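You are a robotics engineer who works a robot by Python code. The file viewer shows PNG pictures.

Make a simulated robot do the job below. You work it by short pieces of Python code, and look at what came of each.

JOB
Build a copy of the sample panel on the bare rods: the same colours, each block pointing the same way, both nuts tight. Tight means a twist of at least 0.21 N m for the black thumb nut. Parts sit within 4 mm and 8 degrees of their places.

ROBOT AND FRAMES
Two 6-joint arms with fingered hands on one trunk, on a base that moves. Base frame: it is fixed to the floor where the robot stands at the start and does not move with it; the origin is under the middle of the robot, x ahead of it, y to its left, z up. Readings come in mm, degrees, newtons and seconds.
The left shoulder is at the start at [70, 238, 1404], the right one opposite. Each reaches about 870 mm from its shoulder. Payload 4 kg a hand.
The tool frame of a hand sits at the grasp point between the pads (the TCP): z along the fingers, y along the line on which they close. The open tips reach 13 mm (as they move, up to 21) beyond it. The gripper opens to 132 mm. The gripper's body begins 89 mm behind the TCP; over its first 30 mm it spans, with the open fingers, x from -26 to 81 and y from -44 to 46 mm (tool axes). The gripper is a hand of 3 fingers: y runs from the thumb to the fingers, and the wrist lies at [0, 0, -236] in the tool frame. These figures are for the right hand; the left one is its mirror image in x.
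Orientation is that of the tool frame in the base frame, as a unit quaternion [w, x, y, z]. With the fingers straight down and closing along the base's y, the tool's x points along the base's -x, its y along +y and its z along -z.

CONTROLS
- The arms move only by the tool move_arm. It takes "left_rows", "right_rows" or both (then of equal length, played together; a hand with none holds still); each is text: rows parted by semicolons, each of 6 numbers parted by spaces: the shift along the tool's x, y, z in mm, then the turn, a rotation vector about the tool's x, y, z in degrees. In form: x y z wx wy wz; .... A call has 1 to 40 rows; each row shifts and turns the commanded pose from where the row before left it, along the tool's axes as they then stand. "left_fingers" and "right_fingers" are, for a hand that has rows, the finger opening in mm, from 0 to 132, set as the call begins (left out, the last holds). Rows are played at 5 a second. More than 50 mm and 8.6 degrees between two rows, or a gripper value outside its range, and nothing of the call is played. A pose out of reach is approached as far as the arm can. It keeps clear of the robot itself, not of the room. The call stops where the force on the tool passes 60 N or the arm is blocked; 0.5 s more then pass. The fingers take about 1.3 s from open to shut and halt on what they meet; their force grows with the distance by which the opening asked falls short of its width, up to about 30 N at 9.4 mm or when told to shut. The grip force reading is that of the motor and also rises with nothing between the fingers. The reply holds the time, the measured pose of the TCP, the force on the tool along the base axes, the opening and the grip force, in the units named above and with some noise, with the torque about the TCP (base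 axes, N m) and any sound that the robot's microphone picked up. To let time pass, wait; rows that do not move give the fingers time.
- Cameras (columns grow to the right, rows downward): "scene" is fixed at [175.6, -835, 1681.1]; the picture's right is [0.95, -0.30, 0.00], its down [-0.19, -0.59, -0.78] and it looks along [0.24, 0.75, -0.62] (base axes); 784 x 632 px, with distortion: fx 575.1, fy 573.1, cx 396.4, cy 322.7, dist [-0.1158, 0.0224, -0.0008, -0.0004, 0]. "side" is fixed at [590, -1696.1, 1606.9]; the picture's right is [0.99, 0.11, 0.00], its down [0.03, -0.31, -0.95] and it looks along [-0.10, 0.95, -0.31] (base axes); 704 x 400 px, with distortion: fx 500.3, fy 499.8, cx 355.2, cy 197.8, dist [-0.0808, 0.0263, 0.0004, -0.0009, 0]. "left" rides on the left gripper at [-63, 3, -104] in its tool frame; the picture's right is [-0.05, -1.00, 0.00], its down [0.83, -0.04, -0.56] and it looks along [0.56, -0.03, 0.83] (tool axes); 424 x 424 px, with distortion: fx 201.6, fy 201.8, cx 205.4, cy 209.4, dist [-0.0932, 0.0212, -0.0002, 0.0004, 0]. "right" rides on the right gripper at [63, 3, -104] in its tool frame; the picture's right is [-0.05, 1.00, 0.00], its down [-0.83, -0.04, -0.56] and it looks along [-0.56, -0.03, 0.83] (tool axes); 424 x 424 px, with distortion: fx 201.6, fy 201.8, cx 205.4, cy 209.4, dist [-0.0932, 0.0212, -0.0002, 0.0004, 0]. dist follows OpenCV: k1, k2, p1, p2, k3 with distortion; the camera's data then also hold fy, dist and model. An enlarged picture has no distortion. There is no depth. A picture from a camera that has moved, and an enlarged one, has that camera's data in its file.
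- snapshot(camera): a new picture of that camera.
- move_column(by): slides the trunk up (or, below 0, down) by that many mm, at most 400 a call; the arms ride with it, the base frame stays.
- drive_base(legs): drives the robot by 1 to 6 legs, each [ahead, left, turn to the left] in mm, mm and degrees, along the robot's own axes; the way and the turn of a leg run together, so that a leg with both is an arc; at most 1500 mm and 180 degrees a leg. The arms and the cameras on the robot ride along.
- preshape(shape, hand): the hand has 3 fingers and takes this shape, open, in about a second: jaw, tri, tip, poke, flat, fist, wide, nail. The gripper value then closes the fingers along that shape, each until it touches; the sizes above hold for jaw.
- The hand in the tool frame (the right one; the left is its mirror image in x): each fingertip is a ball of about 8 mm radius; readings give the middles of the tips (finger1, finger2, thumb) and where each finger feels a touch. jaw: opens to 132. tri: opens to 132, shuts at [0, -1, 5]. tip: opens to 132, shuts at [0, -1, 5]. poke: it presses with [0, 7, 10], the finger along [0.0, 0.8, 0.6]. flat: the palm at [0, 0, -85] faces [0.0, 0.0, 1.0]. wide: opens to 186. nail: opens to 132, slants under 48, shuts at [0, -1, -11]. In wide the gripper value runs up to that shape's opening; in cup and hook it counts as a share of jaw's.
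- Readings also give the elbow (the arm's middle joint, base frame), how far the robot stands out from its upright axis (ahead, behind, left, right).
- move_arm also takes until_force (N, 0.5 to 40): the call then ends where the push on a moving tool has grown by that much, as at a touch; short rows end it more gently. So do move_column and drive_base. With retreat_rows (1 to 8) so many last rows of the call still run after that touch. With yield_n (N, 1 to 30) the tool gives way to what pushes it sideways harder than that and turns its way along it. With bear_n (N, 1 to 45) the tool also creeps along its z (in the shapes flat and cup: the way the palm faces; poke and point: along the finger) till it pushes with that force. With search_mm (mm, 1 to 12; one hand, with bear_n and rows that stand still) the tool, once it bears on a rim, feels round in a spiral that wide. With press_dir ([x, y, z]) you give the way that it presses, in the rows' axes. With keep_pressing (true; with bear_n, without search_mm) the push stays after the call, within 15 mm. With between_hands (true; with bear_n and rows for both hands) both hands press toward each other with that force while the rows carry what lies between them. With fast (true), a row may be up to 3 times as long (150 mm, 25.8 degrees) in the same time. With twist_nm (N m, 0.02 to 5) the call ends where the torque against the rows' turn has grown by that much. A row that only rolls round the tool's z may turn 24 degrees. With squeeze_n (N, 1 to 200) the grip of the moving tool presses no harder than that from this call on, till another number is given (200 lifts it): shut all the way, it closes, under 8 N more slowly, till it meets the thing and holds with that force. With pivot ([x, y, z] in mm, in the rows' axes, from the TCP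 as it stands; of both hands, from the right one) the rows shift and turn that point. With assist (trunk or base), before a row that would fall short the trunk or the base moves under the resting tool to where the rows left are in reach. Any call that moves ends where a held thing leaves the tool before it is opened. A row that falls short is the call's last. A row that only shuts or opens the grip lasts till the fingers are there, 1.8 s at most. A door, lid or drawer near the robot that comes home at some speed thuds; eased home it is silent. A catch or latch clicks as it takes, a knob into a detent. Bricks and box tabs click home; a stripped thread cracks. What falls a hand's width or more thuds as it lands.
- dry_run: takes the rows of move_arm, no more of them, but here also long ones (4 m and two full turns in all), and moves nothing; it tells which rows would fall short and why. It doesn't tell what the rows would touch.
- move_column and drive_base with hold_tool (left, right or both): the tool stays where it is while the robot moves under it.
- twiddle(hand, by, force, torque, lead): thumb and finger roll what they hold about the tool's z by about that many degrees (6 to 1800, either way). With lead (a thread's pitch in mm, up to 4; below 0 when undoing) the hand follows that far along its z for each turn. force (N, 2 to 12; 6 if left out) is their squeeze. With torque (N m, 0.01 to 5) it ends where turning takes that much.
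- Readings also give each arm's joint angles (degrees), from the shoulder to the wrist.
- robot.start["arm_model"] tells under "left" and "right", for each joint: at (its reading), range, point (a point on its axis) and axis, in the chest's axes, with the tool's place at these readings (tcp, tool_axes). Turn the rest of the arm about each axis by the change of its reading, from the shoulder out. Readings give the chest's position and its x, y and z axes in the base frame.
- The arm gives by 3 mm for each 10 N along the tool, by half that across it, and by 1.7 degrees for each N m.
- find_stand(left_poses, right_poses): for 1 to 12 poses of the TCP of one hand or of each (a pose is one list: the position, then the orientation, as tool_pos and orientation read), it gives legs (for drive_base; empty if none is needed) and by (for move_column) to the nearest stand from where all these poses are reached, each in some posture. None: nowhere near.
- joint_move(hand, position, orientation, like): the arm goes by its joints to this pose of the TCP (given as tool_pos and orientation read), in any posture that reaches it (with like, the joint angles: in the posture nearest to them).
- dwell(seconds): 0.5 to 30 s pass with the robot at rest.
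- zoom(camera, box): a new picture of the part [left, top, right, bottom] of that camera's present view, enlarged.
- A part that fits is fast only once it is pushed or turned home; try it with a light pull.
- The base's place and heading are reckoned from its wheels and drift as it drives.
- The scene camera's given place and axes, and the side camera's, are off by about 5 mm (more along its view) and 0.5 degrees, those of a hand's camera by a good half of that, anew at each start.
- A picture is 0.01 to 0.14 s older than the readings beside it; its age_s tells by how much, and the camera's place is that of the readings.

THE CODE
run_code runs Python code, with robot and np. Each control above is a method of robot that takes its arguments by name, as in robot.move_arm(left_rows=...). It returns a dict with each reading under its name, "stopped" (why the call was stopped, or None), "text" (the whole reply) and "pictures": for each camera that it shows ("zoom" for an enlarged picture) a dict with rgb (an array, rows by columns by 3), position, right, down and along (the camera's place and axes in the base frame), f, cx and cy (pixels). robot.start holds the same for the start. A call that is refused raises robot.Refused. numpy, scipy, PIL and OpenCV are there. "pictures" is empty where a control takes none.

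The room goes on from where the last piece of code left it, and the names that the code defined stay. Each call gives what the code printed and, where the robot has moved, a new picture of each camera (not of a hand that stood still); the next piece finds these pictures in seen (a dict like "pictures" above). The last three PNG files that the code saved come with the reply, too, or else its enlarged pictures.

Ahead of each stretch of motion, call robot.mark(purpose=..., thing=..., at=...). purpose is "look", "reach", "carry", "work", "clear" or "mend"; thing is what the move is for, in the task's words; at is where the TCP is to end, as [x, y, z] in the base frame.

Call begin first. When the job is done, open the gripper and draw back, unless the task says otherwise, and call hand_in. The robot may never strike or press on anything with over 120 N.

Request:
begin()

```text
The code runs in /workdir/runs/start0.
time: 0.0
left_tool_pos: [424.0, 326.4, 986.0]
left_orientation: [0.001, 0.0, 1.0, 0.0]
left_ft_force: [-0.7, -0.6, 0.3]
left_torque: [0.03, 0.0, 0.01]
left_finger_gap: 131.9
left_grip_force: 0.1
left_shape: jaw
left_fingertips: [[-11.3, 73.3, 5.5], [12.3, 74.6, 4.8], [0.0, -74.3, 4.1]]
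left_joint angles: [5.2, 22.8, 0.0, 111.9, 25.3, -115.2, 99.2]
left_elbow: [127.4, 361.6, 1110.3]
right_tool_pos: [400.0, -440.1, 985.9]
right_orientation: [0.0, -0.001, 1.0, 0.0]
right_ft_force: [0.5, 0.9, 0.3]
right_torque: [-0.03, 0.0, -0.02]
right_finger_gap: 132.0
right_grip_force: 0.0
right_shape: jaw
right_fingertips: [[10.8, 73.2, 5.3], [-12.2, 74.5, 4.9], [-0.1, -74.8, 4.6]]
right_joint angles: [-3.8, 51.9, 0.0, 106.8, 52.2, -96.6, -76.7]
right_elbow: [85.6, -490.1, 1204.1]
trunk travel left (down, up): [-850.0, 90.0]
robot x, y, heading: [2.0, 2.3, 0.3]
stands out: [511.0, 235.0, 427.0, 565.0]
chest position: [2.6, -2.1, 1404.1]
chest axes: [[1.0, 0.0, -0.0018], [0.0, 1.0, 0.0005], [0.0018, -0.0005, 1.0]]
at 0 s; pictures: scene, right, left, side
```

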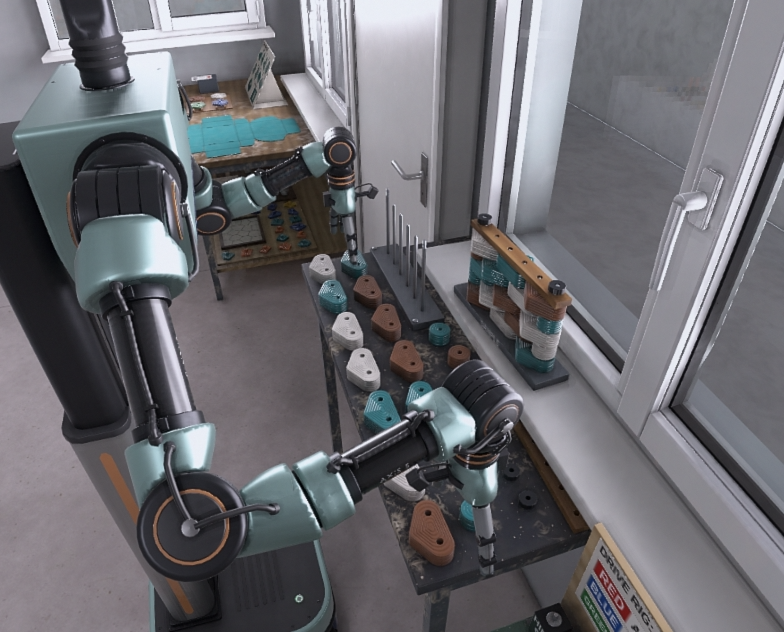

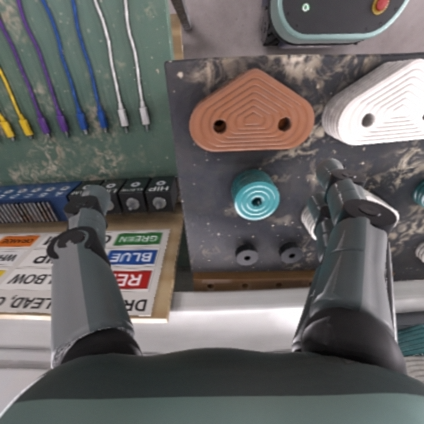

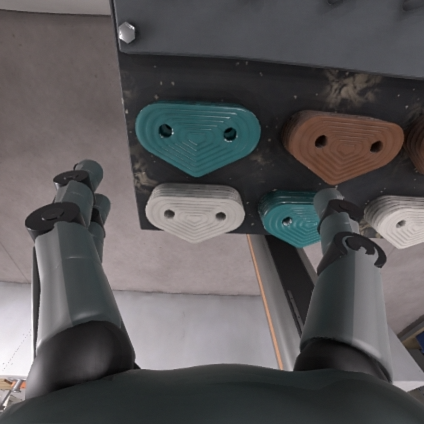

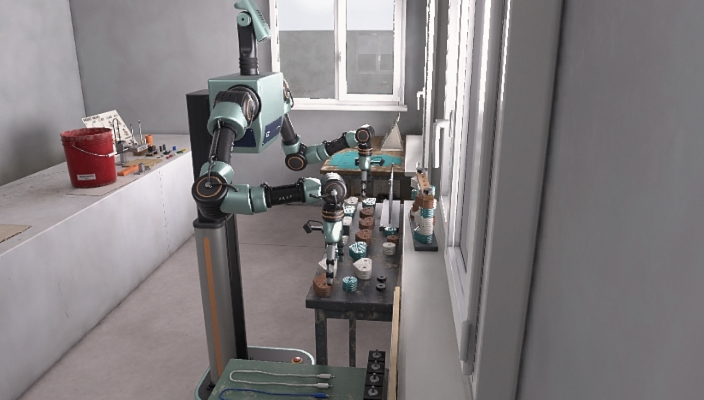

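```python
import numpy as np, cv2, json
from PIL import Image
print(robot.start.keys())
print(robot.start['arm_model'])
for k,v in robot.start['pictures'].items():
    print(k,{a:b for a,b in v.items() if a!='rgb'})
def save(p,name):
    Image.fromarray(p['rgb']).save(name)
z1=robot.zoom(camera='scene',box=[440,200,600,400])['pictures']['zoom']; save(z1,'z1.png')
z2=robot.zoom(camera='scene',box=[290,170,490,420])['pictures']['zoom']; save(z2,'z2.png')
z3=robot.zoom(camera='side',box=[290,150,460,330])['pictures']['zoom']; save(z3,'z3.png')
print({a:b for a,b in z1.items() if a!='rgb'}, z1['rgb'].shape)
```

```text
dict_keys(['stopped', 'text', 'time', 'left_tool_pos', 'left_orientation', 'left_ft_force', 'left_torque', 'left_finger_gap', 'left_grip_force', 'left_shape', 'left_fingertips', 'left_joint angles', 'left_elbow', 'right_tool_pos', 'right_orientation', 'right_ft_force', 'right_torque', 'right_finger_gap', 'right_grip_force', 'right_shape', 'right_fingertips', 'right_joint angles', 'right_elbow', 'trunk travel left (down, up)', 'robot x, y, heading', 'stands out', 'chest position', 'chest axes', 'pictures', 'arm_model'])
{'left': {'at': [5.24, 22.79, 0.0, 111.94, 25.3, -115.16, 99.23], 'range': [[-66.0, 170.0], [-23.0, 147.0], [0.0, 0.0], [2.0, 144.0], [-164.0, 164.0], [-115.0, 115.0], [-172.0, 172.0]], 'point': [[67.5, 168.5, 0.5], [67.5, 238.3, 0.4], [75.8, 275.5, -87.8], [124.8, 362.4, -291.1], [228.3, 358.5, -272.1], [419.5, 327.5, -180.0], [419.8, 327.4, -235.0]], 'axis': [[0.0, -1.0, 0.0005], [0.9957, 0.0, 0.093], [0.0, 0.0, 0.0], [0.036, -0.9221, -0.3853], [-0.8915, 0.1446, -0.4294], [-0.1605, -0.987, 0.0008], [-0.0045, 0.0015, 1.0]], 'slides': [False, False, False, False, False, False, False], 'tcp': [420.6, 327.1, -416.4], 'tool_axes': [[-1.0, 0.0, -0.0045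], [0.0, 1.0, -0.0015], [0.0045, -0.0015, -1.0]]}, 'right': {'at': [-3.8, 51.89, 0.0, 106.85, 52.19, -96.56, -76.74], 'range': [[-66.0, 170.0], [-23.0, 147.0], [0.0, 0.0], [2.0, 144.0], [-164.0, 164.0], [-115.0, 115.0], [-172.0, 172.0]], 'point': [[67.5, -167.2, 0.6], [67.5, -237.0, 0.7], [63.7, -312.7, -58.5], [84.6, -489.3, -198.6], [189.7, -488.8, -205.0], [397.1, -439.9, -180.0], [397.2, -440.0, -235.0]], 'axis': [[0.0, -1.0, 0.0005], [-0.9979, 0.0, 0.0645], [0.0, 0.0, 0.0], [0.0508, -0.6168, 0.7855], [0.9666, 0.2281, 0.1166], [0.2295, -0.9733, 0.0013], [0.0026, -0.0007, -1.0]], 'slides': [False, False, False, False, False, False, False], 'tcp': [397.7, -440.1, -416.3], 'tool_axes': [[-1.0, -0.0001, -0.0026], [-0.0001, 1.0, -0.0007], [0.0026, -0.0007, -1.0]]}}
scene {'position': array([ 175.6, -835. , 1681.1]), 'right': array([ 0.9531, -0.3027,  0.    ]), 'down': array([-0.1882, -0.5927, -0.7831]), 'along': array([ 0.237 ,  0.7464, -0.6219]), 'f': 575.1, 'cx': 396.4, 'cy': 322.7, 'fy': 573.1, 'dist': array([-0.1158,  0.0224, -0.0008, -0.0004,  0.    ]), 'model': 'radial', 'age_s': 0.036}
right {'position': array([ 337.2, -437.4, 1089.7]), 'right': array([ 0.0529,  0.9987, -0.0011]), 'down': array([ 0.8314, -0.0434,  0.5539]), 'along': array([ 0.553 , -0.0302, -0.8326]), 'f': 201.6, 'cx': 205.4, 'cy': 209.4, 'fy': 201.8, 'dist': array([-0.0932,  0.0212, -0.0002,  0.0004,  0.    ]), 'model': 'radial', 'age_s': 0.014}
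left {'position': array([ 486. ,  329.8, 1088.9]), 'right': array([ 5.190e-02, -9.986e-01,  3.000e-04]), 'down': array([-0.8312, -0.043 ,  0.5543]), 'along': array([-0.5536, -0.0291, -0.8323]), 'f': 201.6, 'cx': 205.4, 'cy': 209.4, 'fy': 201.8, 'dist': array([-0.0932,  0.0212, -0.0002,  0.0004,  0.    ]), 'model': 'radial', 'age_s': 0.037}
side {'position': array([  590. , -1696.1,  1606.9]), 'right': array([0.9944, 0.1056, 0.    ]), 'down': array([ 0.0327, -0.3083, -0.9507]), 'along': array([-0.1004,  0.9454, -0.31  ]), 'f': 500.3, 'cx': 355.2, 'cy': 197.8, 'fy': 499.8, 'dist': array([-0.0808,  0.0263,  0.0004, -0.0009,  0.    ]), 'model': 'radial', 'age_s': 0.046}
{'position': array([ 175.6, -835. , 1681.1]), 'right': array([ 0.9531, -0.3027,  0.    ]), 'down': array([-0.1882, -0.5927, -0.7831]), 'along': array([ 0.237 ,  0.7464, -0.6219]), 'f': 1788.5, 'cx': 0.9, 'cy': 390.5, 'age_s': 0.036} (636, 784, 3)
at 0 s; pictures: z1.png, z2.png, z3.png
```

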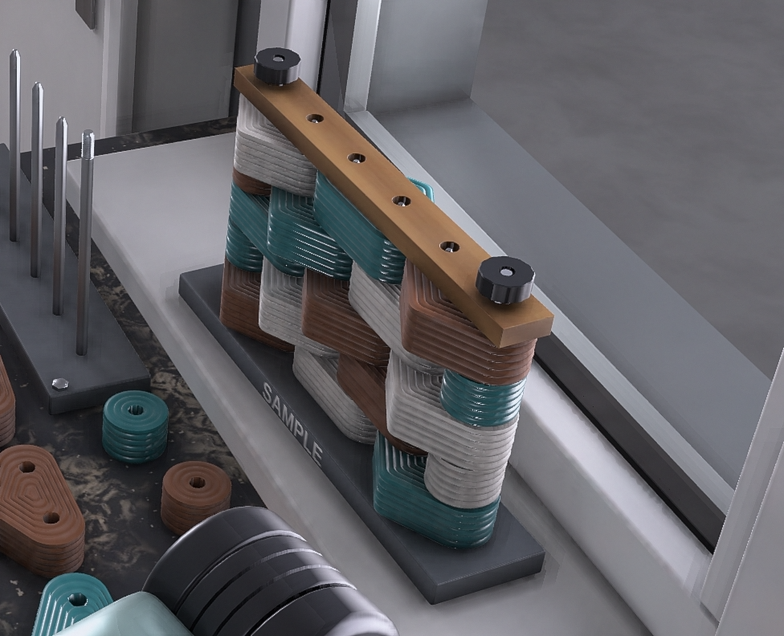

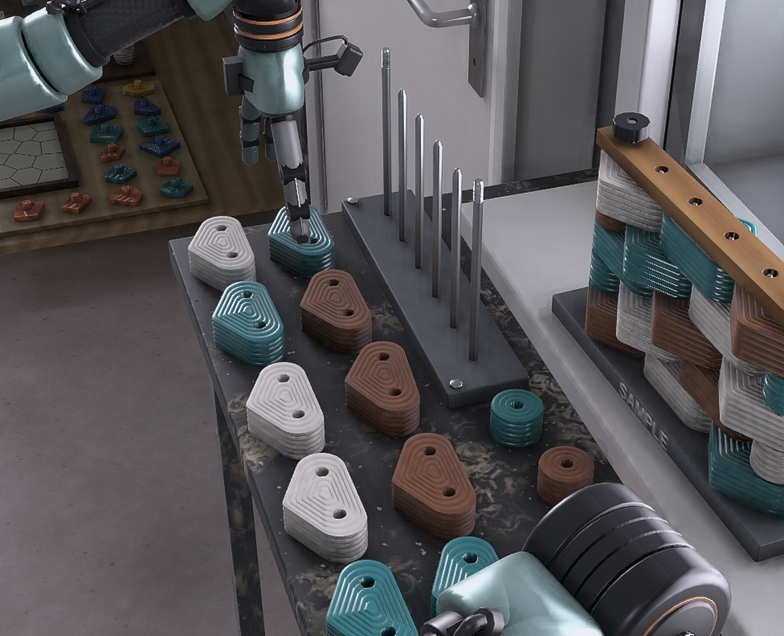

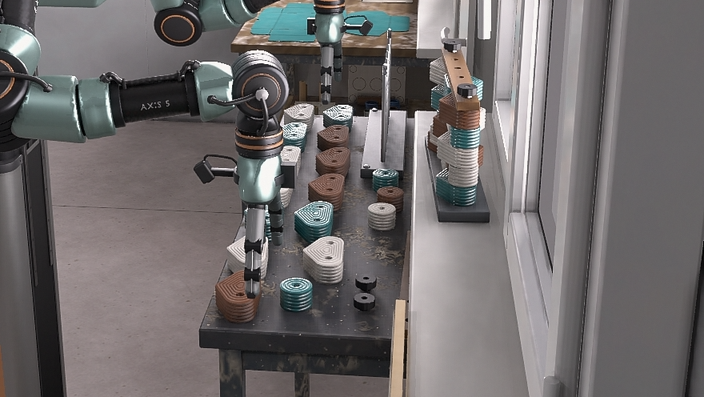

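```python
def Z(cam,box,name):
    z=robot.zoom(camera=cam,box=box)['pictures']['zoom']; save(z,name); return z
za=Z('scene',[455,205,555,305],'z1.png')
zb=Z('scene',[485,280,585,390],'z2.png')
zc=Z('side',[395,160,465,260],'z3.png')
for z in (za,zb,zc): print({a:b for a,b in z.items() if a!='rgb'}, z['rgb'].shape)
```

```text
{'position': array([ 175.6, -835. , 1681.1]), 'right': array([ 0.9531, -0.3027,  0.    ]), 'down': array([-0.1882, -0.5927, -0.7831]), 'along': array([ 0.237 ,  0.7464, -0.6219]), 'f': 3591.1, 'cx': -293.6, 'cy': 747.1, 'age_s': 0.036} (636, 784, 3)
{'position': array([ 175.6, -835. , 1681.1]), 'right': array([ 0.9531, -0.3027,  0.    ]), 'down': array([-0.1882, -0.5927, -0.7831]), 'along': array([ 0.237 ,  0.7464, -0.6219]), 'f': 3268.6, 'cx': -404.7, 'cy': 246.3, 'age_s': 0.036} (636, 784, 3)
{'position': array([  590. , -1696.1,  1606.9]), 'right': array([0.9944, 0.1056, 0.    ]), 'down': array([ 0.0327, -0.3083, -0.9507]), 'along': array([-0.1004,  0.9454, -0.31  ]), 'f': 1971.7, 'cx': 55.8, 'cy': 149.9, 'age_s': 0.046} (397, 704, 3)
at 0 s; pictures: z1.png, z2.png, z3.png
```

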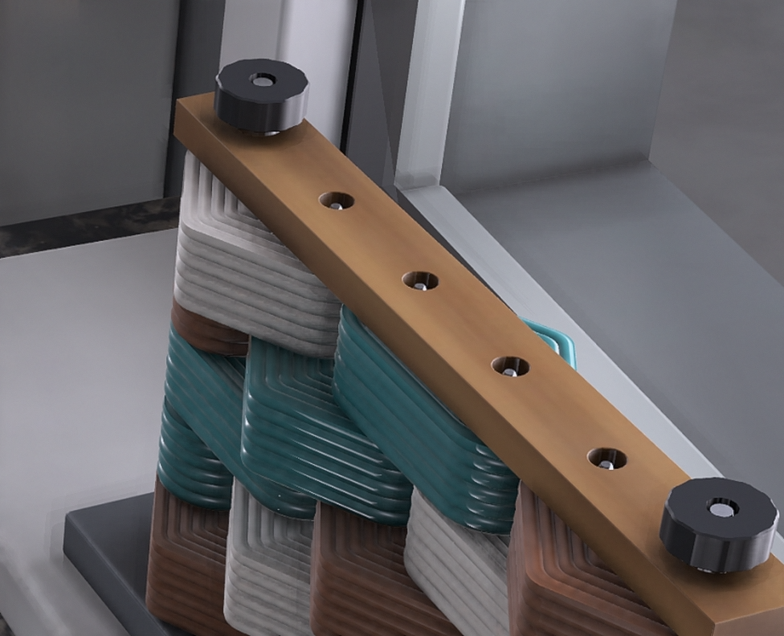

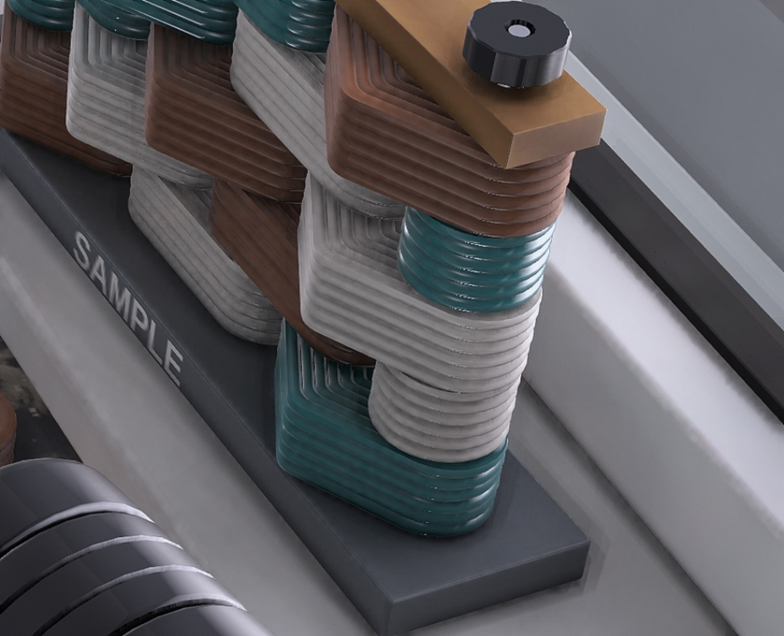

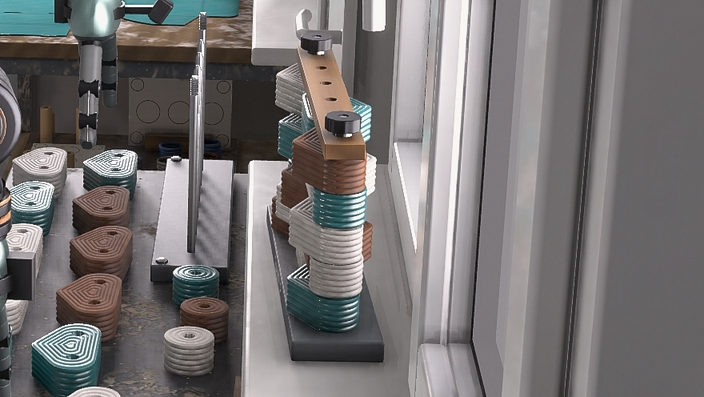

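```python
S0=robot.start['pictures']
zr=Z('right',[170,40,330,200],'z1.png')
zr2=Z('right',[180,160,340,320],'z2.png')
zl=Z('left',[110,80,290,260],'z3.png')
for z in (zr,zr2,zl): print({a:b for a,b in z.items() if a!='rgb'}, z['rgb'].shape)
```

```text
{'position': array([ 337.2, -437.4, 1089.7]), 'right': array([ 0.0529,  0.9987, -0.0011]), 'down': array([ 0.8314, -0.0434,  0.5539]), 'along': array([ 0.553 , -0.0302, -0.8326]), 'f': 487.6, 'cx': 93.2, 'cy': 446.7, 'age_s': 0.014} (424, 424, 3)
{'position': array([ 337.2, -437.4, 1089.7]), 'right': array([ 0.0529,  0.9987, -0.0011]), 'down': array([ 0.8314, -0.0434,  0.5539]), 'along': array([ 0.553 , -0.0302, -0.8326]), 'f': 503.5, 'cx': 65.2, 'cy': 128.9, 'age_s': 0.014} (424, 424, 3)
{'position': array([ 486. ,  329.8, 1088.9]), 'right': array([ 5.190e-02, -9.986e-01,  3.000e-04]), 'down': array([-0.8312, -0.043 ,  0.5543]), 'along': array([-0.5536, -0.0291, -0.8323]), 'f': 449.5, 'cx': 225.3, 'cy': 306.6, 'age_s': 0.037} (424, 424, 3)
at 0 s; pictures: z1.png, z2.png, z3.png
```

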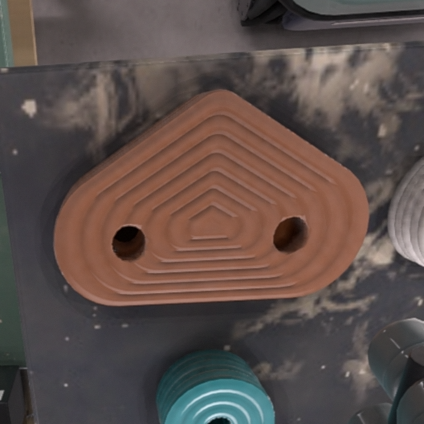

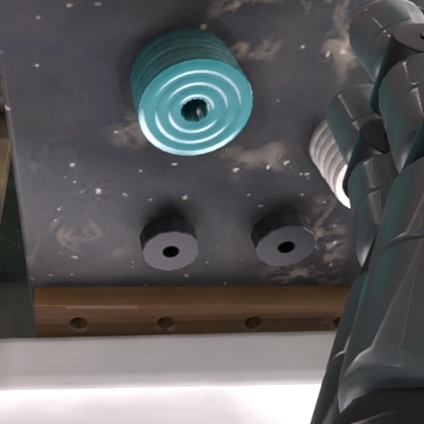

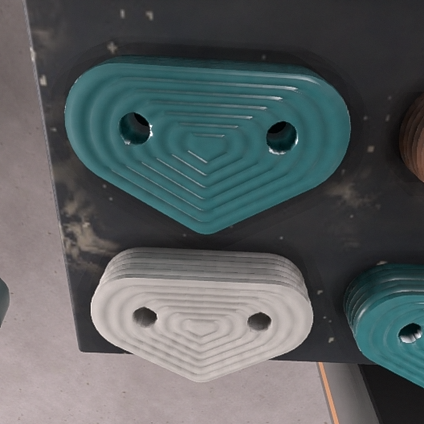

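```python
from scipy.spatial.transform import Rotation as Rot
from scipy.optimize import least_squares
def camR(p): return np.array([p['right'],p['down'],p['along']],float)
def proj(p,X):
    X=np.atleast_2d(np.array(X,float)); c=(X-np.array(p['position']))@camR(p).T
    x=c[:,0]/c[:,2]; y=c[:,1]/c[:,2]
    if 'dist' in p:
        k1,k2,p1,p2,k3=p['dist']; r2=x*x+y*y; d=1+k1*r2+k2*r2*r2+k3*r2**3
        x,y=x*d+2*p1*x*y+p2*(r2+2*x*x), y*d+p1*(r2+2*y*y)+2*p2*x*y
    return np.c_[p['f']*x+p['cx'],p.get('fy',p['f'])*y+p['cy']]
def ray(p,uv):
    u,v=uv
    if 'dist' in p:
        K=np.array([[p['f'],0,p['cx']],[0,p['fy'],p['cy']],[0,0,1]])
        x,y=cv2.undistortPointsIter(np.array([[[u,v]]],float),K,np.array(p['dist'],float),None,None,(cv2.TERM_CRITERIA_COUNT,50,1e-9))[0,0]
    else: x,y=(u-p['cx'])/p['f'],(v-p['cy'])/p['f']
    d=np.array([x,y,1.])@camR(p); return np.array(p['position'],float),d/np.linalg.norm(d)
def onz(p,uv,z):
    o,d=ray(p,uv); return o+d*(z-o[2])/d[2]
def tri(obs):
    A=np.zeros((3,3));b=np.zeros(3);rs=[]
    for p,uv in obs:
        o,d=ray(p,uv); M=np.eye(3)-np.outer(d,d); A+=M;b+=M@o; rs.append((o,M))
    X=np.linalg.solve(A,b); return X,[round(float(np.linalg.norm(M@(X-o))),1) for o,M in rs]
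np.set_printoptions(precision=1,suppress=True,linewidth=160)
zs1=Z('scene',[350,180,480,340],'z1.png')
zs2=Z('side',[345,155,415,255],'z2.png')
zs3=Z('side',[300,225,420,325],'z3.png')
for z in (zs1,zs2,zs3): print({a:b for a,b in z.items() if a in('f','cx','cy')}, z['rgb'].shape)
```

```text
{'f': 2259.4, 'cx': 318.0, 'cy': 567.7} (636, 784, 3)
{'f': 1978.5, 'cx': 253.6, 'cy': 169.7} (397, 704, 3)
{'f': 1966.7, 'cx': 332.6, 'cy': -107.1} (397, 704, 3)
at 0 s; pictures: z1.png, z2.png, z3.png
```

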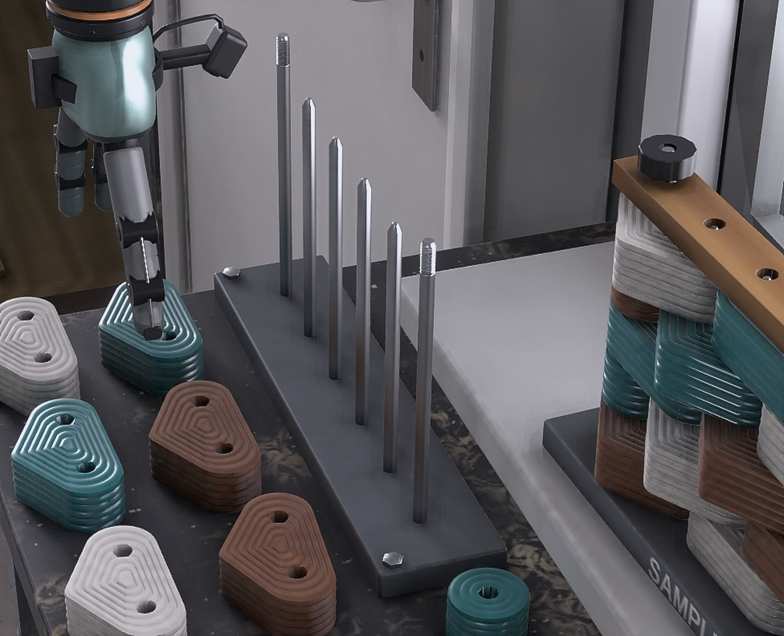

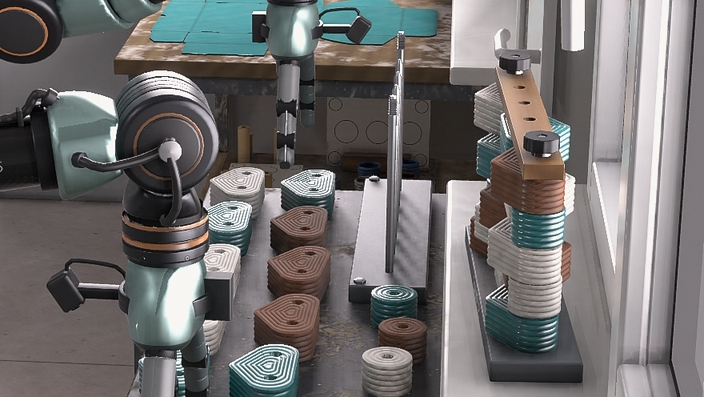

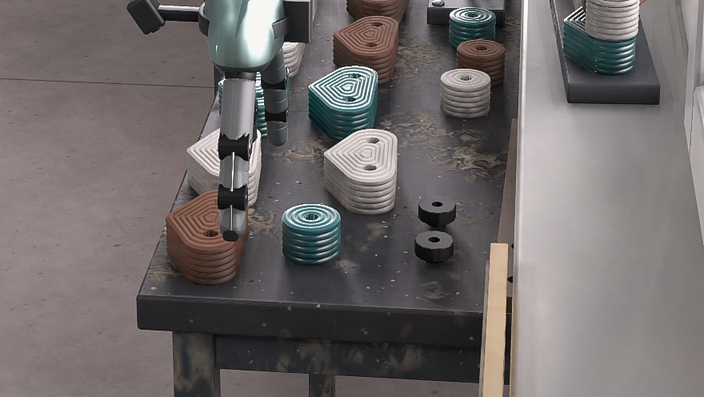

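```python
zs4=Z('scene',[385,420,600,600],'z1.png')
zs5=Z('scene',[330,300,490,440],'z2.png')
zs6=Z('scene',[300,235,420,340],'z3.png')
for z in (zs4,zs5,zs6): print({a:b for a,b in z.items() if a in('f','cx','cy')}, z['rgb'].shape)
print(tri([(zs1,(428,239)),(zs2,(392,97))]))
print(tri([(zs1,(282,34)),(zs2,(401,32))]))
print(tri([(zs1,(392,558)),(zs2,(359,280))]))
print(tri([(zs1,(231,270)),(zs2,(374,178))]))
print(tri([(zs1,(488,592)),(zs2,(394,292))]))
print(tri([(zl,(135,128)),(zs2,(318,174))]))
print(tri([(zl,(282,137)),(zs2,(315,185))]))
print(tri([(zr2,(194,110)),(zs3,(312,216))]))
print(tri([(zr2,(171,251)),(zs3,(434,239))]))
print(tri([(zr2,(286,247)),(zs3,(437,205))]))
```

```text
{'f': 1895.8, 'cx': 60.2, 'cy': -323.3} (636, 784, 3)
{'f': 2584.6, 'cx': 330.0, 'cy': 102.4} (636, 784, 3)
{'f': 3454.2, 'cx': 611.8, 'cy': 531.5} (636, 784, 3)
(array([ 531.6,  105.3, 1094.9]), [2.4, 2.4])
(array([ 530.9,  357.4, 1094.8]), [1.9, 1.9])
(array([504.8,  71.7, 920.9]), [1.5, 1.5])
(array([504.1, 389.9, 919.5]), [2.0, 2.0])
(array([539.6,  17.7, 930.9]), [1.0, 1.0])
(array([446.6, 358.5, 929.8]), [4.0, 4.0])
(array([447.1, 309. , 933.6]), [4.0, 4.0])
(array([ 437.1, -395.1,  928.8]), [0.8, 0.8])
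(array([ 527.5, -395.6,  915.2]), [0.7, 0.7])
(array([ 526.9, -339.8,  915.2]), [1.3, 1.3])
at 0 s; pictures: z1.png, z2.png, z3.png
```

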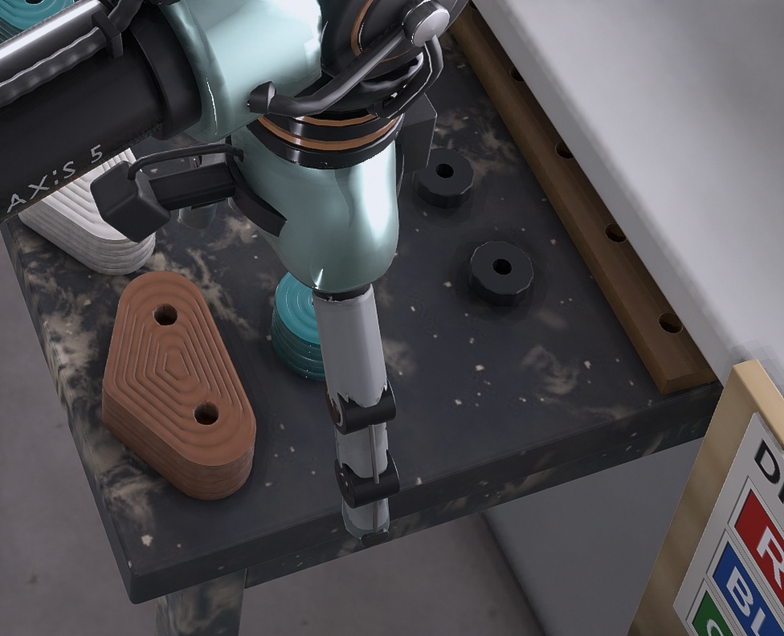

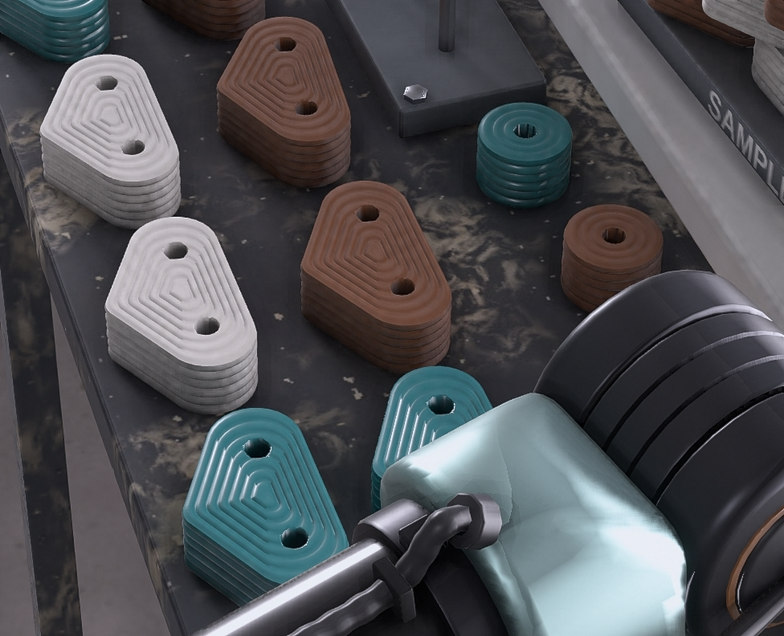

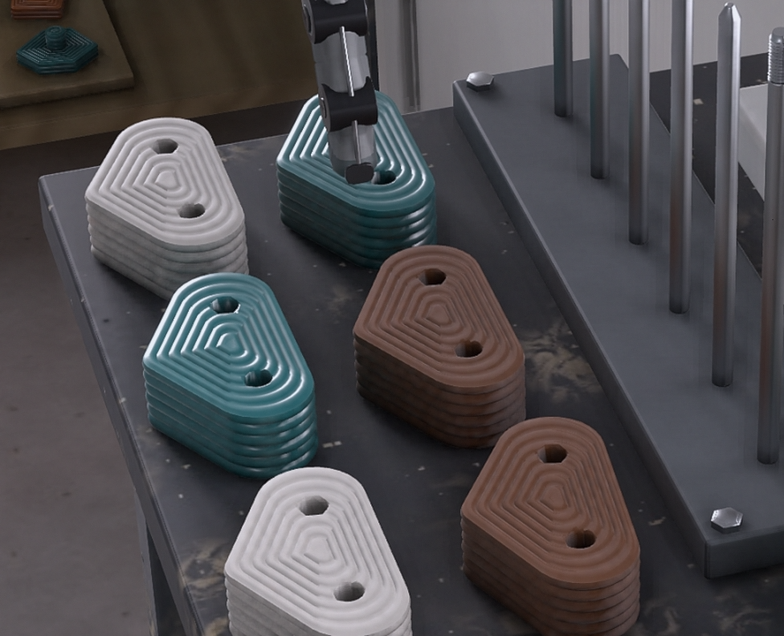

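```python
zl2=Z('left',[264,100,424,260],'z1.png')
zl3=Z('left',[95,0,195,100],'z2.png')
zr3=Z('right',[304,45,424,165],'z3.png')
for z in (zl2,zl3,zr3): print({a:b for a,b in z.items() if a in('f','cx','cy')}, z['rgb'].shape)
```

```text
{'f': 467.1, 'cx': -137.2, 'cy': 287.7} (424, 424, 3)
{'f': 717.0, 'cx': 448.6, 'cy': 823.2} (424, 424, 3)
{'f': 603.3, 'cx': -302.9, 'cy': 553.0} (424, 424, 3)
at 0 s; pictures: z1.png, z2.png, z3.png
```

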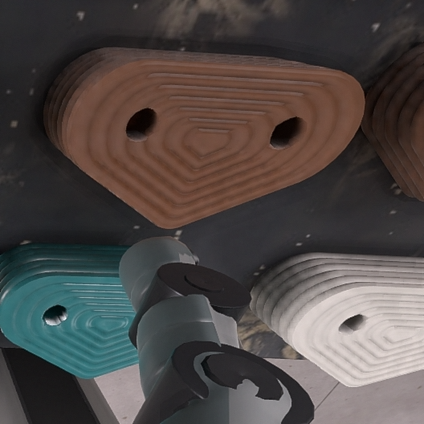

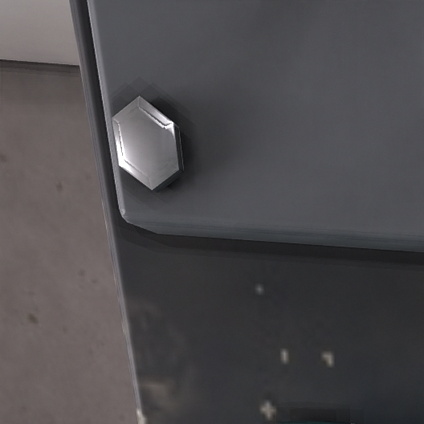

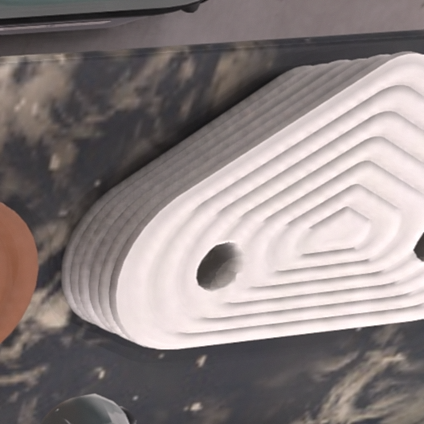

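```python
zd1=Z('side',[330,190,400,255],'z1.png')
zd2=Z('side',[325,235,415,300],'z2.png')
zd3=Z('side',[360,160,420,226],'z3.png')
for z in (zd1,zd2,zd3): print({a:b for a,b in z.items() if a in('f','cx','cy')}, z['rgb'].shape)
```

```text
{'f': 3044.6, 'cx': 292.1, 'cy': 47.5} (397, 704, 3)
{'f': 3032.6, 'cx': 261.6, 'cy': -226.1} (397, 704, 3)
{'f': 3001.1, 'cx': 142.7, 'cy': 227.2} (397, 704, 3)
at 0 s; pictures: z1.png, z2.png, z3.png
```

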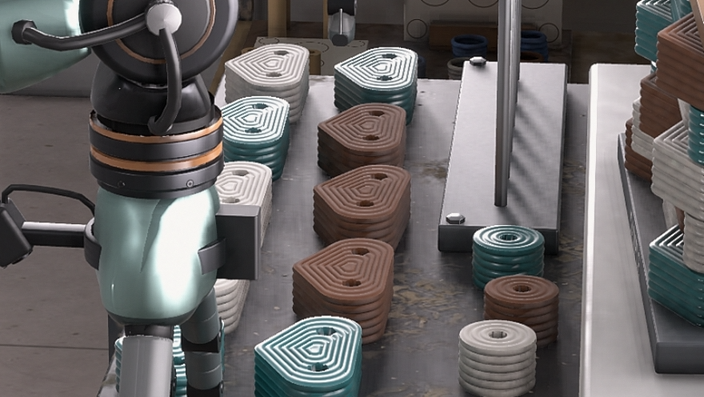

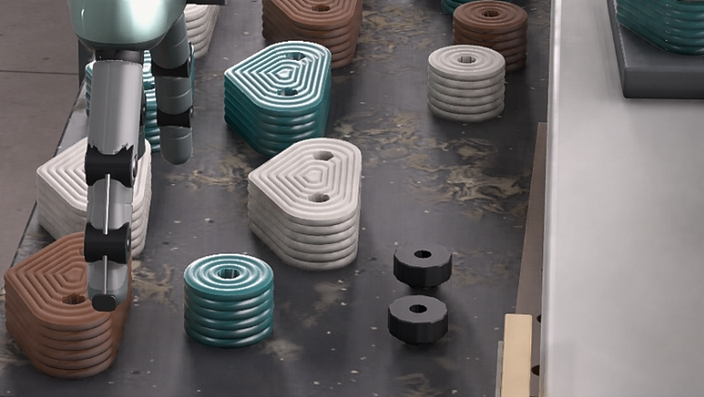

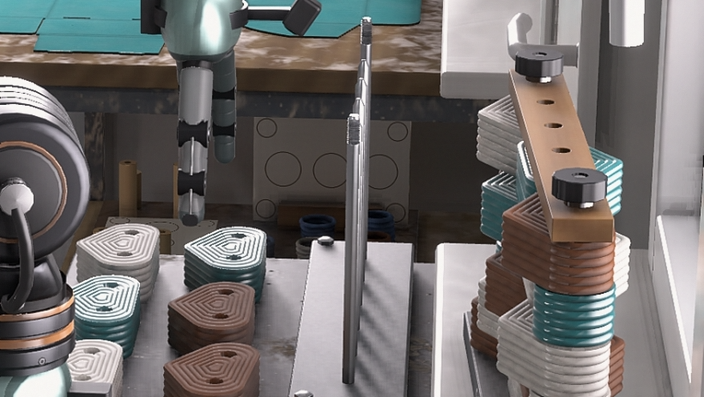

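```python
OBS=[]
def add(cam,p,**kw):
    for k,uv in kw.items(): OBS.append((cam,p,k,uv))
add('scene',zs6,A1a=(165,146),A1b=(191,210),A2a=(225,304),A2b=(258,377),B2a=(432,276),B2b=(468,348),A3a=(314,505),A3b=(348,591),B3a=(552,453),B3b=(580,539),bolt1=(481,78),bolt2=(726,517))
add('scene',zs5,A4a=(176,250),A4b=(207,326),B4a=(367,213),B4b=(402,287),A5a=(257,447),A5b=(294,537),B5a=(440,404),S1=(524,130),S2=(613,235))
add('scene',zs4,A7a=(165,314),A7b=(205,413),N1=(444,171),N2=(502,266),bar6=(670,323),bar5=(616,233),bar4=(565,149))
add('scene',zs1,r1t=(282,35),r2t=(308,99),r3t=(335,138),r4t=(364,179),r5t=(395,223),r6t=(428,241),r1b=(285,293),r2b=(309,334),r3b=(335,377),r4b=(361,422),r5b=(390,469),r6b=(420,519))
add('left',zl,B1a=(135,128),B1b=(282,137),A1a=(145,317),A1b=(259,321))
add('left',zl2,B2a=(141,124),B2b=(288,131),A2a=(55,315),A3a=(353,323))
add('left',zl3,bolt1=(143,143))
add('right',zr,A7b=(128,243),A7a=(290,234))
add('right',zr2,S4=(194,110),N2=(171,251),N1=(286,247),bar6=(78,323),bar5=(166,323),bar4=(253,323))
add('right',zr3,A6b=(219,266))
add('side',zd1,B1a=(390,55),B1b=(385,76),A1a=(282,52),A1b=(273,73),A2a=(260,105),A2b=(254,130),B2a=(376,112),B2b=(371,137),B3a=(380,175),B3b=(366,203),B4a=(360,250),B4b=(352,282),S1=(508,236),S2=(521,288),S3=(497,333),bolt1=(477,59),bolt2=(455,216),r6b=(500,204))
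add('side',zd2,B5a=(298,58),B5b=(289,91),B6a=(323,155),B6b=(319,197),S4=(228,273),N1=(423,254),N2=(418,308),A7b=(73,298),S3=(466,59))
add('side',zd3,r1t=(366,18),r6t=(353,115))
names=sorted({o[2] for o in OBS})
cams=['scene','side','left','right']
def adj(p,d):
    q=dict(p); R=Rot.from_rotvec(np.radians(d[3:])).as_matrix()
    for k in('right','down','along'): q[k]=R@np.array(p[k])
    q['position']=np.array(p['position'])+d[:3]; return q
def unpack(x):
    D={c:x[6*i:6*i+6] for i,c in enumerate(cams)}
    g=x[24:30]; P={n:x[30+3*i:33+3*i] for i,n in enumerate(names)}
    return D,g,P
def res(x):
    D,g,P=unpack(x); r=[]
    for c,p,n,uv in OBS: r+=list((proj(adj(p,D[c]),P[n])[0]-uv)/1.2)
    for c in cams:
        s=(4,0.35) if c in('scene','side') else (2,0.25)
        r+=list(D[c][:3]/s[0])+list(D[c][3:]/s[1])
    for n in names:
        if n[0] in 'ABS': r.append((P[n][2]-g[0])/0.2)
        if n[0] in 'AB' and n[-1]=='a' and n[:-1]+'b' in P: r.append((np.linalg.norm(P[n]-P[n[:-1]+'b'])-g[1])/0.2)
        if n[0]=='r' and n[-1]=='b':
            r.append((P[n][2]-g[2])/0.3); r+=list((P[n][:2]-P[n[:-1]+'t'][:2])/0.3)
            i=int(n[1]); r+=list((P[n]-(P['r1b']+(P['r6b']-P['r1b'])*(i-1)/5))/0.2)
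        if n[0]=='N': r.append((P[n][2]-g[3])/0.2)
        if n[:3]=='bar': r.append((P[n][2]-g[4])/0.2)
        if n[:3]=='bol': r.append((P[n][2]-g[5])/0.2)
    r.append((np.linalg.norm(P['r1b']-P['r6b'])/5-g[1])/0.1)
    r.append((P['r1t'][2]-P['r6t'][2])/0.3)
    return np.array(r)
x0=np.r_[np.zeros(24),930,50,915,915,910,920]
for n in names:
    o=[o for o in OBS if o[2]==n][0]
    x0=np.r_[x0,onz(o[1],o[3],1085 if n[-1]=='t' and n[0]=='r' else 925)]
sol=least_squares(res,x0,loss='soft_l1')
D,g,P=unpack(sol.x)
np.set_printoptions(precision=2)
print(D,g,np.sqrt(np.mean(sol.fun**2)))
for n in names: print(n,P[n])
for c,p,n,uv in OBS:
    e=proj(adj(p,D[c]),P[n])[0]-uv
    if np.abs(e).max()>2: print('res',c,n,e)
```

```text
{'scene': array([ 3.96,  7.97, -2.64, -0.12,  0.18, -0.25]), 'side': array([-1.56, -0.86,  1.11, -0.03, -0.05, -0.22]), 'left': array([-1.63,  0.93, -0.42,  0.06,  0.12,  0.02]), 'right': array([ 1.04, -2.37,  0.74, -0.15, -0.08, -0.02])} [929.13  49.82 917.68 915.27 912.76 920.13] 0.34085320839292016
A1a [370.72 359.88 929.09]
A1b [370.53 310.09 929.13]
A2a [368.55 242.77 929.15]
A2b [369.84 192.97 929.13]
A3a [370.84 112.82 929.1 ]
A3b [370.41  62.99 929.13]
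A4a [370.75 -10.96 929.13]
A4b [370.63 -60.79 929.12]
A5a [ 370.65 -134.11  929.13]
A5b [ 370.6  -183.93  929.13]
A6b [ 368.35 -314.8   929.13]
A7a [ 370.32 -381.41  929.13]
A7b [ 370.17 -431.23  929.16]
B1a [448.61 359.52 929.13]
B1b [448.38 309.7  929.17]
B2a [448.18 236.38 929.15]
B2b [448.47 186.54 929.17]
B3a [459.26 115.38 929.14]
B3b [454.16  65.8  929.09]
B4a [457.25 -13.36 929.14]
B4b [456.4  -63.18 929.12]
B5a [ 448.45 -134.01  929.06]
B5b [ 449.04 -183.82  929.15]
B6a [ 474.15 -261.91  929.12]
B6b [ 476.25 -311.69  929.13]
N1 [ 530.48 -341.33  915.27]
N2 [ 531.18 -397.81  915.27]
S1 [544.12  19.28 929.12]
S2 [554.6  -60.53 929.11]
S3 [ 543.35 -128.78  929.13]
S4 [ 439.69 -397.39  929.11]
bar4 [ 594.28 -346.64  912.79]
bar5 [ 592.6  -396.65  912.75]
bar6 [ 590.63 -446.53  912.75]
bolt1 [510.4  385.13 920.12]
bolt2 [509.96  72.05 920.14]
r1b [536.05 352.06 917.69]
r1t [ 536.08  352.06 1094.72]
r2b [536.15 302.24 917.69]
r2t [ 536.15  302.24 1077.54]
r3b [536.28 252.4  917.68]
r3t [ 536.26  252.4  1077.61]
r4b [536.37 202.58 917.68]
r4t [ 536.36  202.58 1077.9 ]
r5b [536.52 152.75 917.69]
r5t [ 536.53  152.75 1077.93]
r6b [536.61 102.93 917.68]
r6t [ 536.51  102.95 1094.74]
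res side B5a [-1.79 -2.55]
at 0 s; pictures: none, as the robot has not moved
```

```python
def A(c,p): return adj(p,D[c])
# sill edge: scene points and side points
for uv in [(470,5),(590,195),(705,372)]:
    print('scene sill', [onz(A('scene',zs4),uv,z) for z in (930,950,970)])
for uv in [(551,10),(546,200),(541,390)]:
    print('side sill', [onz(A('side',zd2),uv,z) for z in (930,950,970)])
for uv in [(5,338),(300,335)]:
    print('right sill', [onz(A('right',zr2),uv,z) for z in (930,950,970)])
print('sill corner',tri([(A('scene',zs1),(403,284)),(A('side',zd1),(591,66))]))
# bar edges
for uv in [(35,305),(340,305),(35,289),(35,336)]: print('bar r',onz(A('right',zr2),uv,912.5))
for uv in [(665,380),(715,377),(665,393),(560,205)]: print('bar s',onz(A('scene',zs4),uv,912.5))
for uv in [(539,123)]: print('bar side',onz(A('side',zd2),uv,912.5))
# block outline
for uv in [(220,90),(59,240),(369,222),(120,305),(300,298),(210,302),(80,192),(345,165),(205,95),(235,95)]: print('blk',onz(A('right',zr),uv,929.1)-(P['A7a']+P['A7b'])/2)
# hole size
for uv in [(111,243),(145,243),(128,226),(128,261)]: print('hole',onz(A('right',zr),uv,929.1)-P['A7b'])
# table corners
print(tri([(A('scene',zs4),(131,573)),(A('side',zs3),(138,295))]))
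print(tri([(A('scene',zs6),(40,178)),(A('left',zl),(79,351))]))
# spacer / nut sizes
for uv in [(136,110),(252,105)]: print('sp',onz(A('right',zr2),uv,929.1)-P['S4'])
for uv in [(142,251),(199,250),(163,251),(179,251)]: print('nut',onz(A('right',zr2),uv,915.3)-P['N2'])
zz=Z('scene',[495,455,545,515],'z1.png')
zz2=Z('scene',[385,225,445,275],'z2.png')
zz3=Z('scene',[540,480,640,580],'z3.png')
```

```text
scene sill [array([ 583.92, -260.9 ,  930.  ]), array([ 573.11, -276.03,  950.  ]), array([ 562.31, -291.16,  970.  ])]
scene sill [array([ 582.58, -384.3 ,  930.  ]), array([ 571.81, -396.13,  950.  ]), array([ 561.04, -407.96,  970.  ])]
scene sill [array([ 582.86, -480.58,  930.  ]), array([ 572.09, -489.84,  950.  ]), array([ 561.31, -499.1 ,  970.  ])]
side sill [array([589.95, -54.67, 930.  ]), array([ 589.9 , -103.12,  950.  ]), array([ 589.86, -151.56,  970.  ])]
side sill [array([ 590.33, -304.74,  930.  ]), array([ 590.28, -345.81,  950.  ]), array([ 590.22, -386.88,  970.  ])]
side sill [array([ 590.63, -495.67,  930.  ]), array([ 590.56, -531.1 ,  950.  ]), array([ 590.5 , -566.54,  970.  ])]
right sill [array([ 576.68, -485.02,  930.  ]), array([ 546.95, -479.38,  950.  ]), array([ 517.23, -473.74,  970.  ])]
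right sill [array([ 581.49, -329.67,  930.  ]), array([ 551.16, -343.4 ,  950.  ]), array([ 520.84, -357.12,  970.  ])]
sill corner (array([591.59, 288.45, 950.33]), [0.8, 0.8])
bar r [ 573.18 -469.69  912.5 ]
bar r [ 581.35 -301.26  912.5 ]
bar r [ 559.68 -468.52  912.5 ]
bar r [ 601.59 -472.15  912.5 ]
bar s [ 573.33 -470.42  912.5 ]
bar s [ 595.14 -475.96  912.5 ]
bar s [ 569.94 -475.88  912.5 ]
bar s [ 575.39 -374.58  912.5 ]
bar side [ 585.33 -174.13  912.5 ]
blk [-37.16   0.16  -0.04]
blk [ -2.01 -46.25  -0.04]
blk [-2.17 48.26 -0.04]
blk [ 19.28 -27.82  -0.04]
blk [20.04 31.55 -0.04]
blk [19.83  2.02 -0.04]
blk [-14.91 -38.84  -0.04]
blk [-17.78  37.5   -0.04]
blk [-36.29  -3.76  -0.04]
blk [-35.86   4.28  -0.04]
hole [-0.21 -5.27 -0.06]
hole [ 0.34  5.29 -0.06]
hole [-4.82  0.08 -0.06]
hole [ 5.43 -0.06 -0.06]
(array([ 323.34, -472.09,  898.7 ]), [0.6, 0.6])
(array([323.75, 402.38, 897.32]), [0.5, 0.5])
sp [ -1.12 -21.66  -0.01]
sp [-1.11 21.46 -0.01]
nut [ -1.21 -14.45   0.03]
nut [-0.53 13.84  0.03]
nut [-0.69 -4.    0.03]
nut [-0.3   3.96  0.03]
at 0 s; pictures: z1.png, z2.png, z3.png
```

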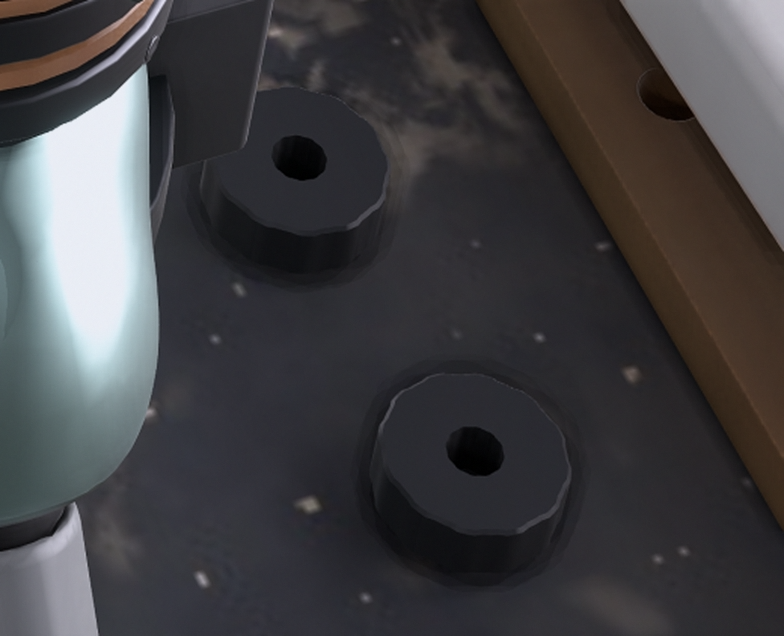

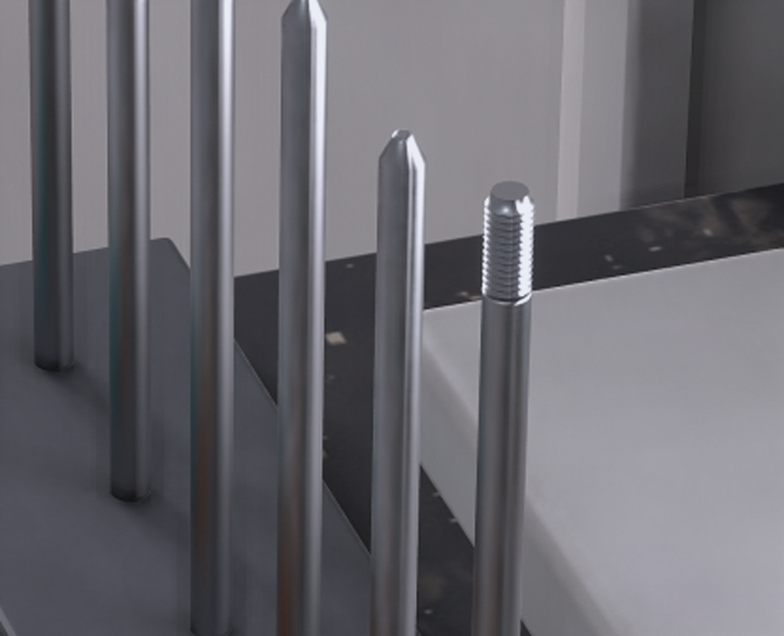

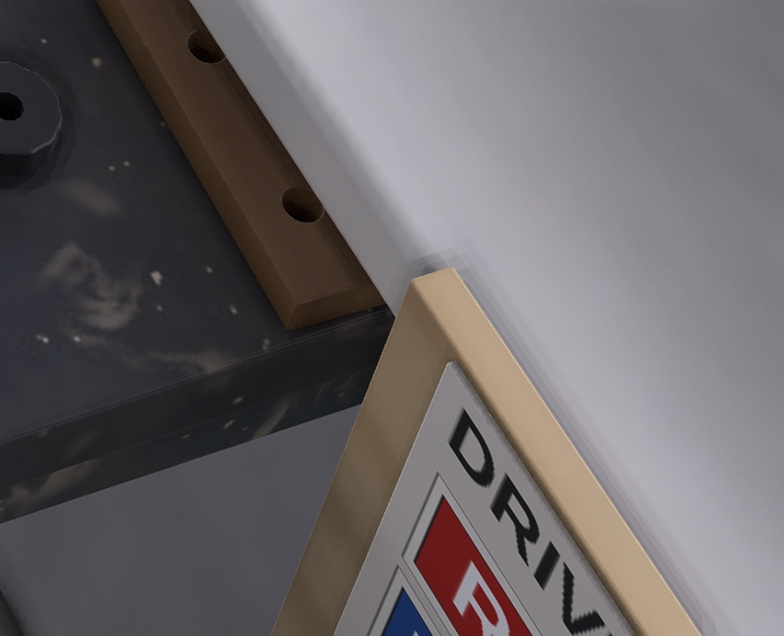

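```python
import time
AM=robot.start['arm_model']
def fk(hand,q):
    m=AM[hand]; R=np.eye(3); t=np.zeros(3); pts=[]
    for i in range(7):
        p=np.array(m['point'][i]); pts.append(R@p+t)
        a=np.array(m['axis'][i],float)
        if np.linalg.norm(a)<0.5: continue
        Ri=Rot.from_rotvec(a/np.linalg.norm(a)*np.radians(q[i]-m['at'][i])).as_matrix()
        t=R@(p-Ri@p)+t; R=R@Ri
    return R@np.array(m['tcp'])+t, R@np.array(m['tool_axes']).T, pts
IDX=[0,1,3,4,5,6]
def ik(hand,pos,Rm,q0):
    q0=np.array(q0,float)
    def f(x):
        q=q0.copy(); q[IDX]=x; p,R,_=fk(hand,q)
        return np.r_[p-pos,200*Rot.from_matrix(R@Rm.T).as_rotvec()]
    s=least_squares(f,q0[IDX],method='lm',max_nfev=200); q=q0.copy(); q[IDX]=s.x
    return q,np.linalg.norm(s.fun)
def margin(hand,q):
    r=np.array(AM[hand]['range']); m=np.minimum(q-r[:,0],r[:,1]-q); m[2]=99; return m
def Rz(d): return Rot.from_euler('z',d,degrees=True).as_matrix()
def Rdown(psi):
    y=np.array([np.cos(np.radians(psi)),np.sin(np.radians(psi)),0]); z=np.array([0,0,-1.]); return np.c_[np.cross(y,z),y,z]
def solve(hand,stand,pos,Rm,q0):
    x,y,h,zc=stand; Rb=Rz(h)
    return ik(hand,Rb.T@(np.array(pos)-[x,y,zc]),Rb.T@Rm,q0)
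tg={'A1':([363,335,925],0),'B1':([440,335,925],0),'A1hi':([363,335,1135],0),'A4':([363,-36,925],0),'A4hi':([363,-36,1050],0),'A7':([363,-406,925],0),'N2':([531,-398,915],0),'bar':([570,-300,920],0),
 'r12hi':([528,327,1135],0),'r12hi180':([544,327,1135],180),'r12lo':([528,327,1010],0),'r56hi':([528,128,1135],0),'r34hi180':([544,227,1120],180),'r45hi180':([544,178,1120],180),'r1':([536,352,1135],0),'r6':([536,103,1135],0)}
def rep(hand,stand,show=True):
    w=99
    for n,(p,psi) in tg.items():
        q0=[20,20,0,70,0,-90,(-psi if hand=='right' else psi)*0.8]
        q,e=solve(hand,stand,p,Rdown(psi),q0); m=margin(hand,q)
        if show: print(n,q.round(0),round(e,1),m.min().round(0))
        w=min(w,m.min()-e*3)
    return w
def stand_from_sh(sx,sy,h,zc,hand='right'):
    o=np.array([sx,sy,0])-Rz(h)@np.array([67.5,-237 if hand=='right' else 238,0]); return (o[0],o[1],h,zc)
st=stand_from_sh(120,0,35,1440); print(st); rep('right',st)
# base outline from the right camera
for uv in [(272,30),(300,43),(360,40),(405,10)]:
    print([onz(S0['right'],uv,z) for z in (200,300)])
```

```text
(np.float64(-71.23037840470485), np.float64(155.4226250427955), 35, 1440)
A1 [  9. -22.   0.  88. -22. -97.  36.] 0.0 1.0
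B1 [ 21. -12.   0.  75. -11. -96.  38.] 0.0 11.0
A1hi [  21.  -33.    0.  109.  -39. -127.   23.] 0.0 -12.0
A4 [-73. 118.   0. 120.  36. -26. 121.] 0.0 -7.0
A4hi [-38.  90.   0. 133.  63. -73.  85.] 41.8 11.0
A7 [-98.  90.   0.  62. 195. -32. -69.] 19.4 -32.0
N2 [-149.  118.    0.   11.  240.  -60.  -49.] 1.5 -83.0
bar [ -7.  63.   0.  45.  75. -66.  -9.] 0.0 43.0
r12hi [  43.   -5.    0.   79.   -4. -122.   36.] 0.0 -7.0
r12hi180 [  45.   -3.    0.   75.   -3. -121. -144.] 0.0 -6.0
r12lo [  35.   -4.    0.   69.   -4. -104.   37.] 0.0 11.0
r56hi [  24.   29.    0.  105.   34. -128.   44.] 0.0 -13.0
r34hi180 [  34.   10.    0.   91.   10. -126. -145.] 0.0 -11.0
r45hi180 [  30.   18.    0.   97.   20. -126. -142.] 0.0 -11.0
r1 [  47.   -6.    0.   72.   -5. -119.   37.] 0.0 -4.0
r6 [  23.   35.    0.  105.   40. -125.   46.] 0.0 -10.0
[array([ 189.91, -197.99,  200.  ]), array([ 206.46, -224.9 ,  300.  ])]
[array([229.79, -92.64, 200.  ]), array([ 241.87, -131.39,  300.  ])]
[array([223.83, 126.88, 200.  ]), array([236.57,  63.45, 300.  ])]
[array([151.24, 250.79, 200.  ]), array([172.14, 173.44, 300.  ])]
at 0 s; pictures: none, as the robot has not moved
```

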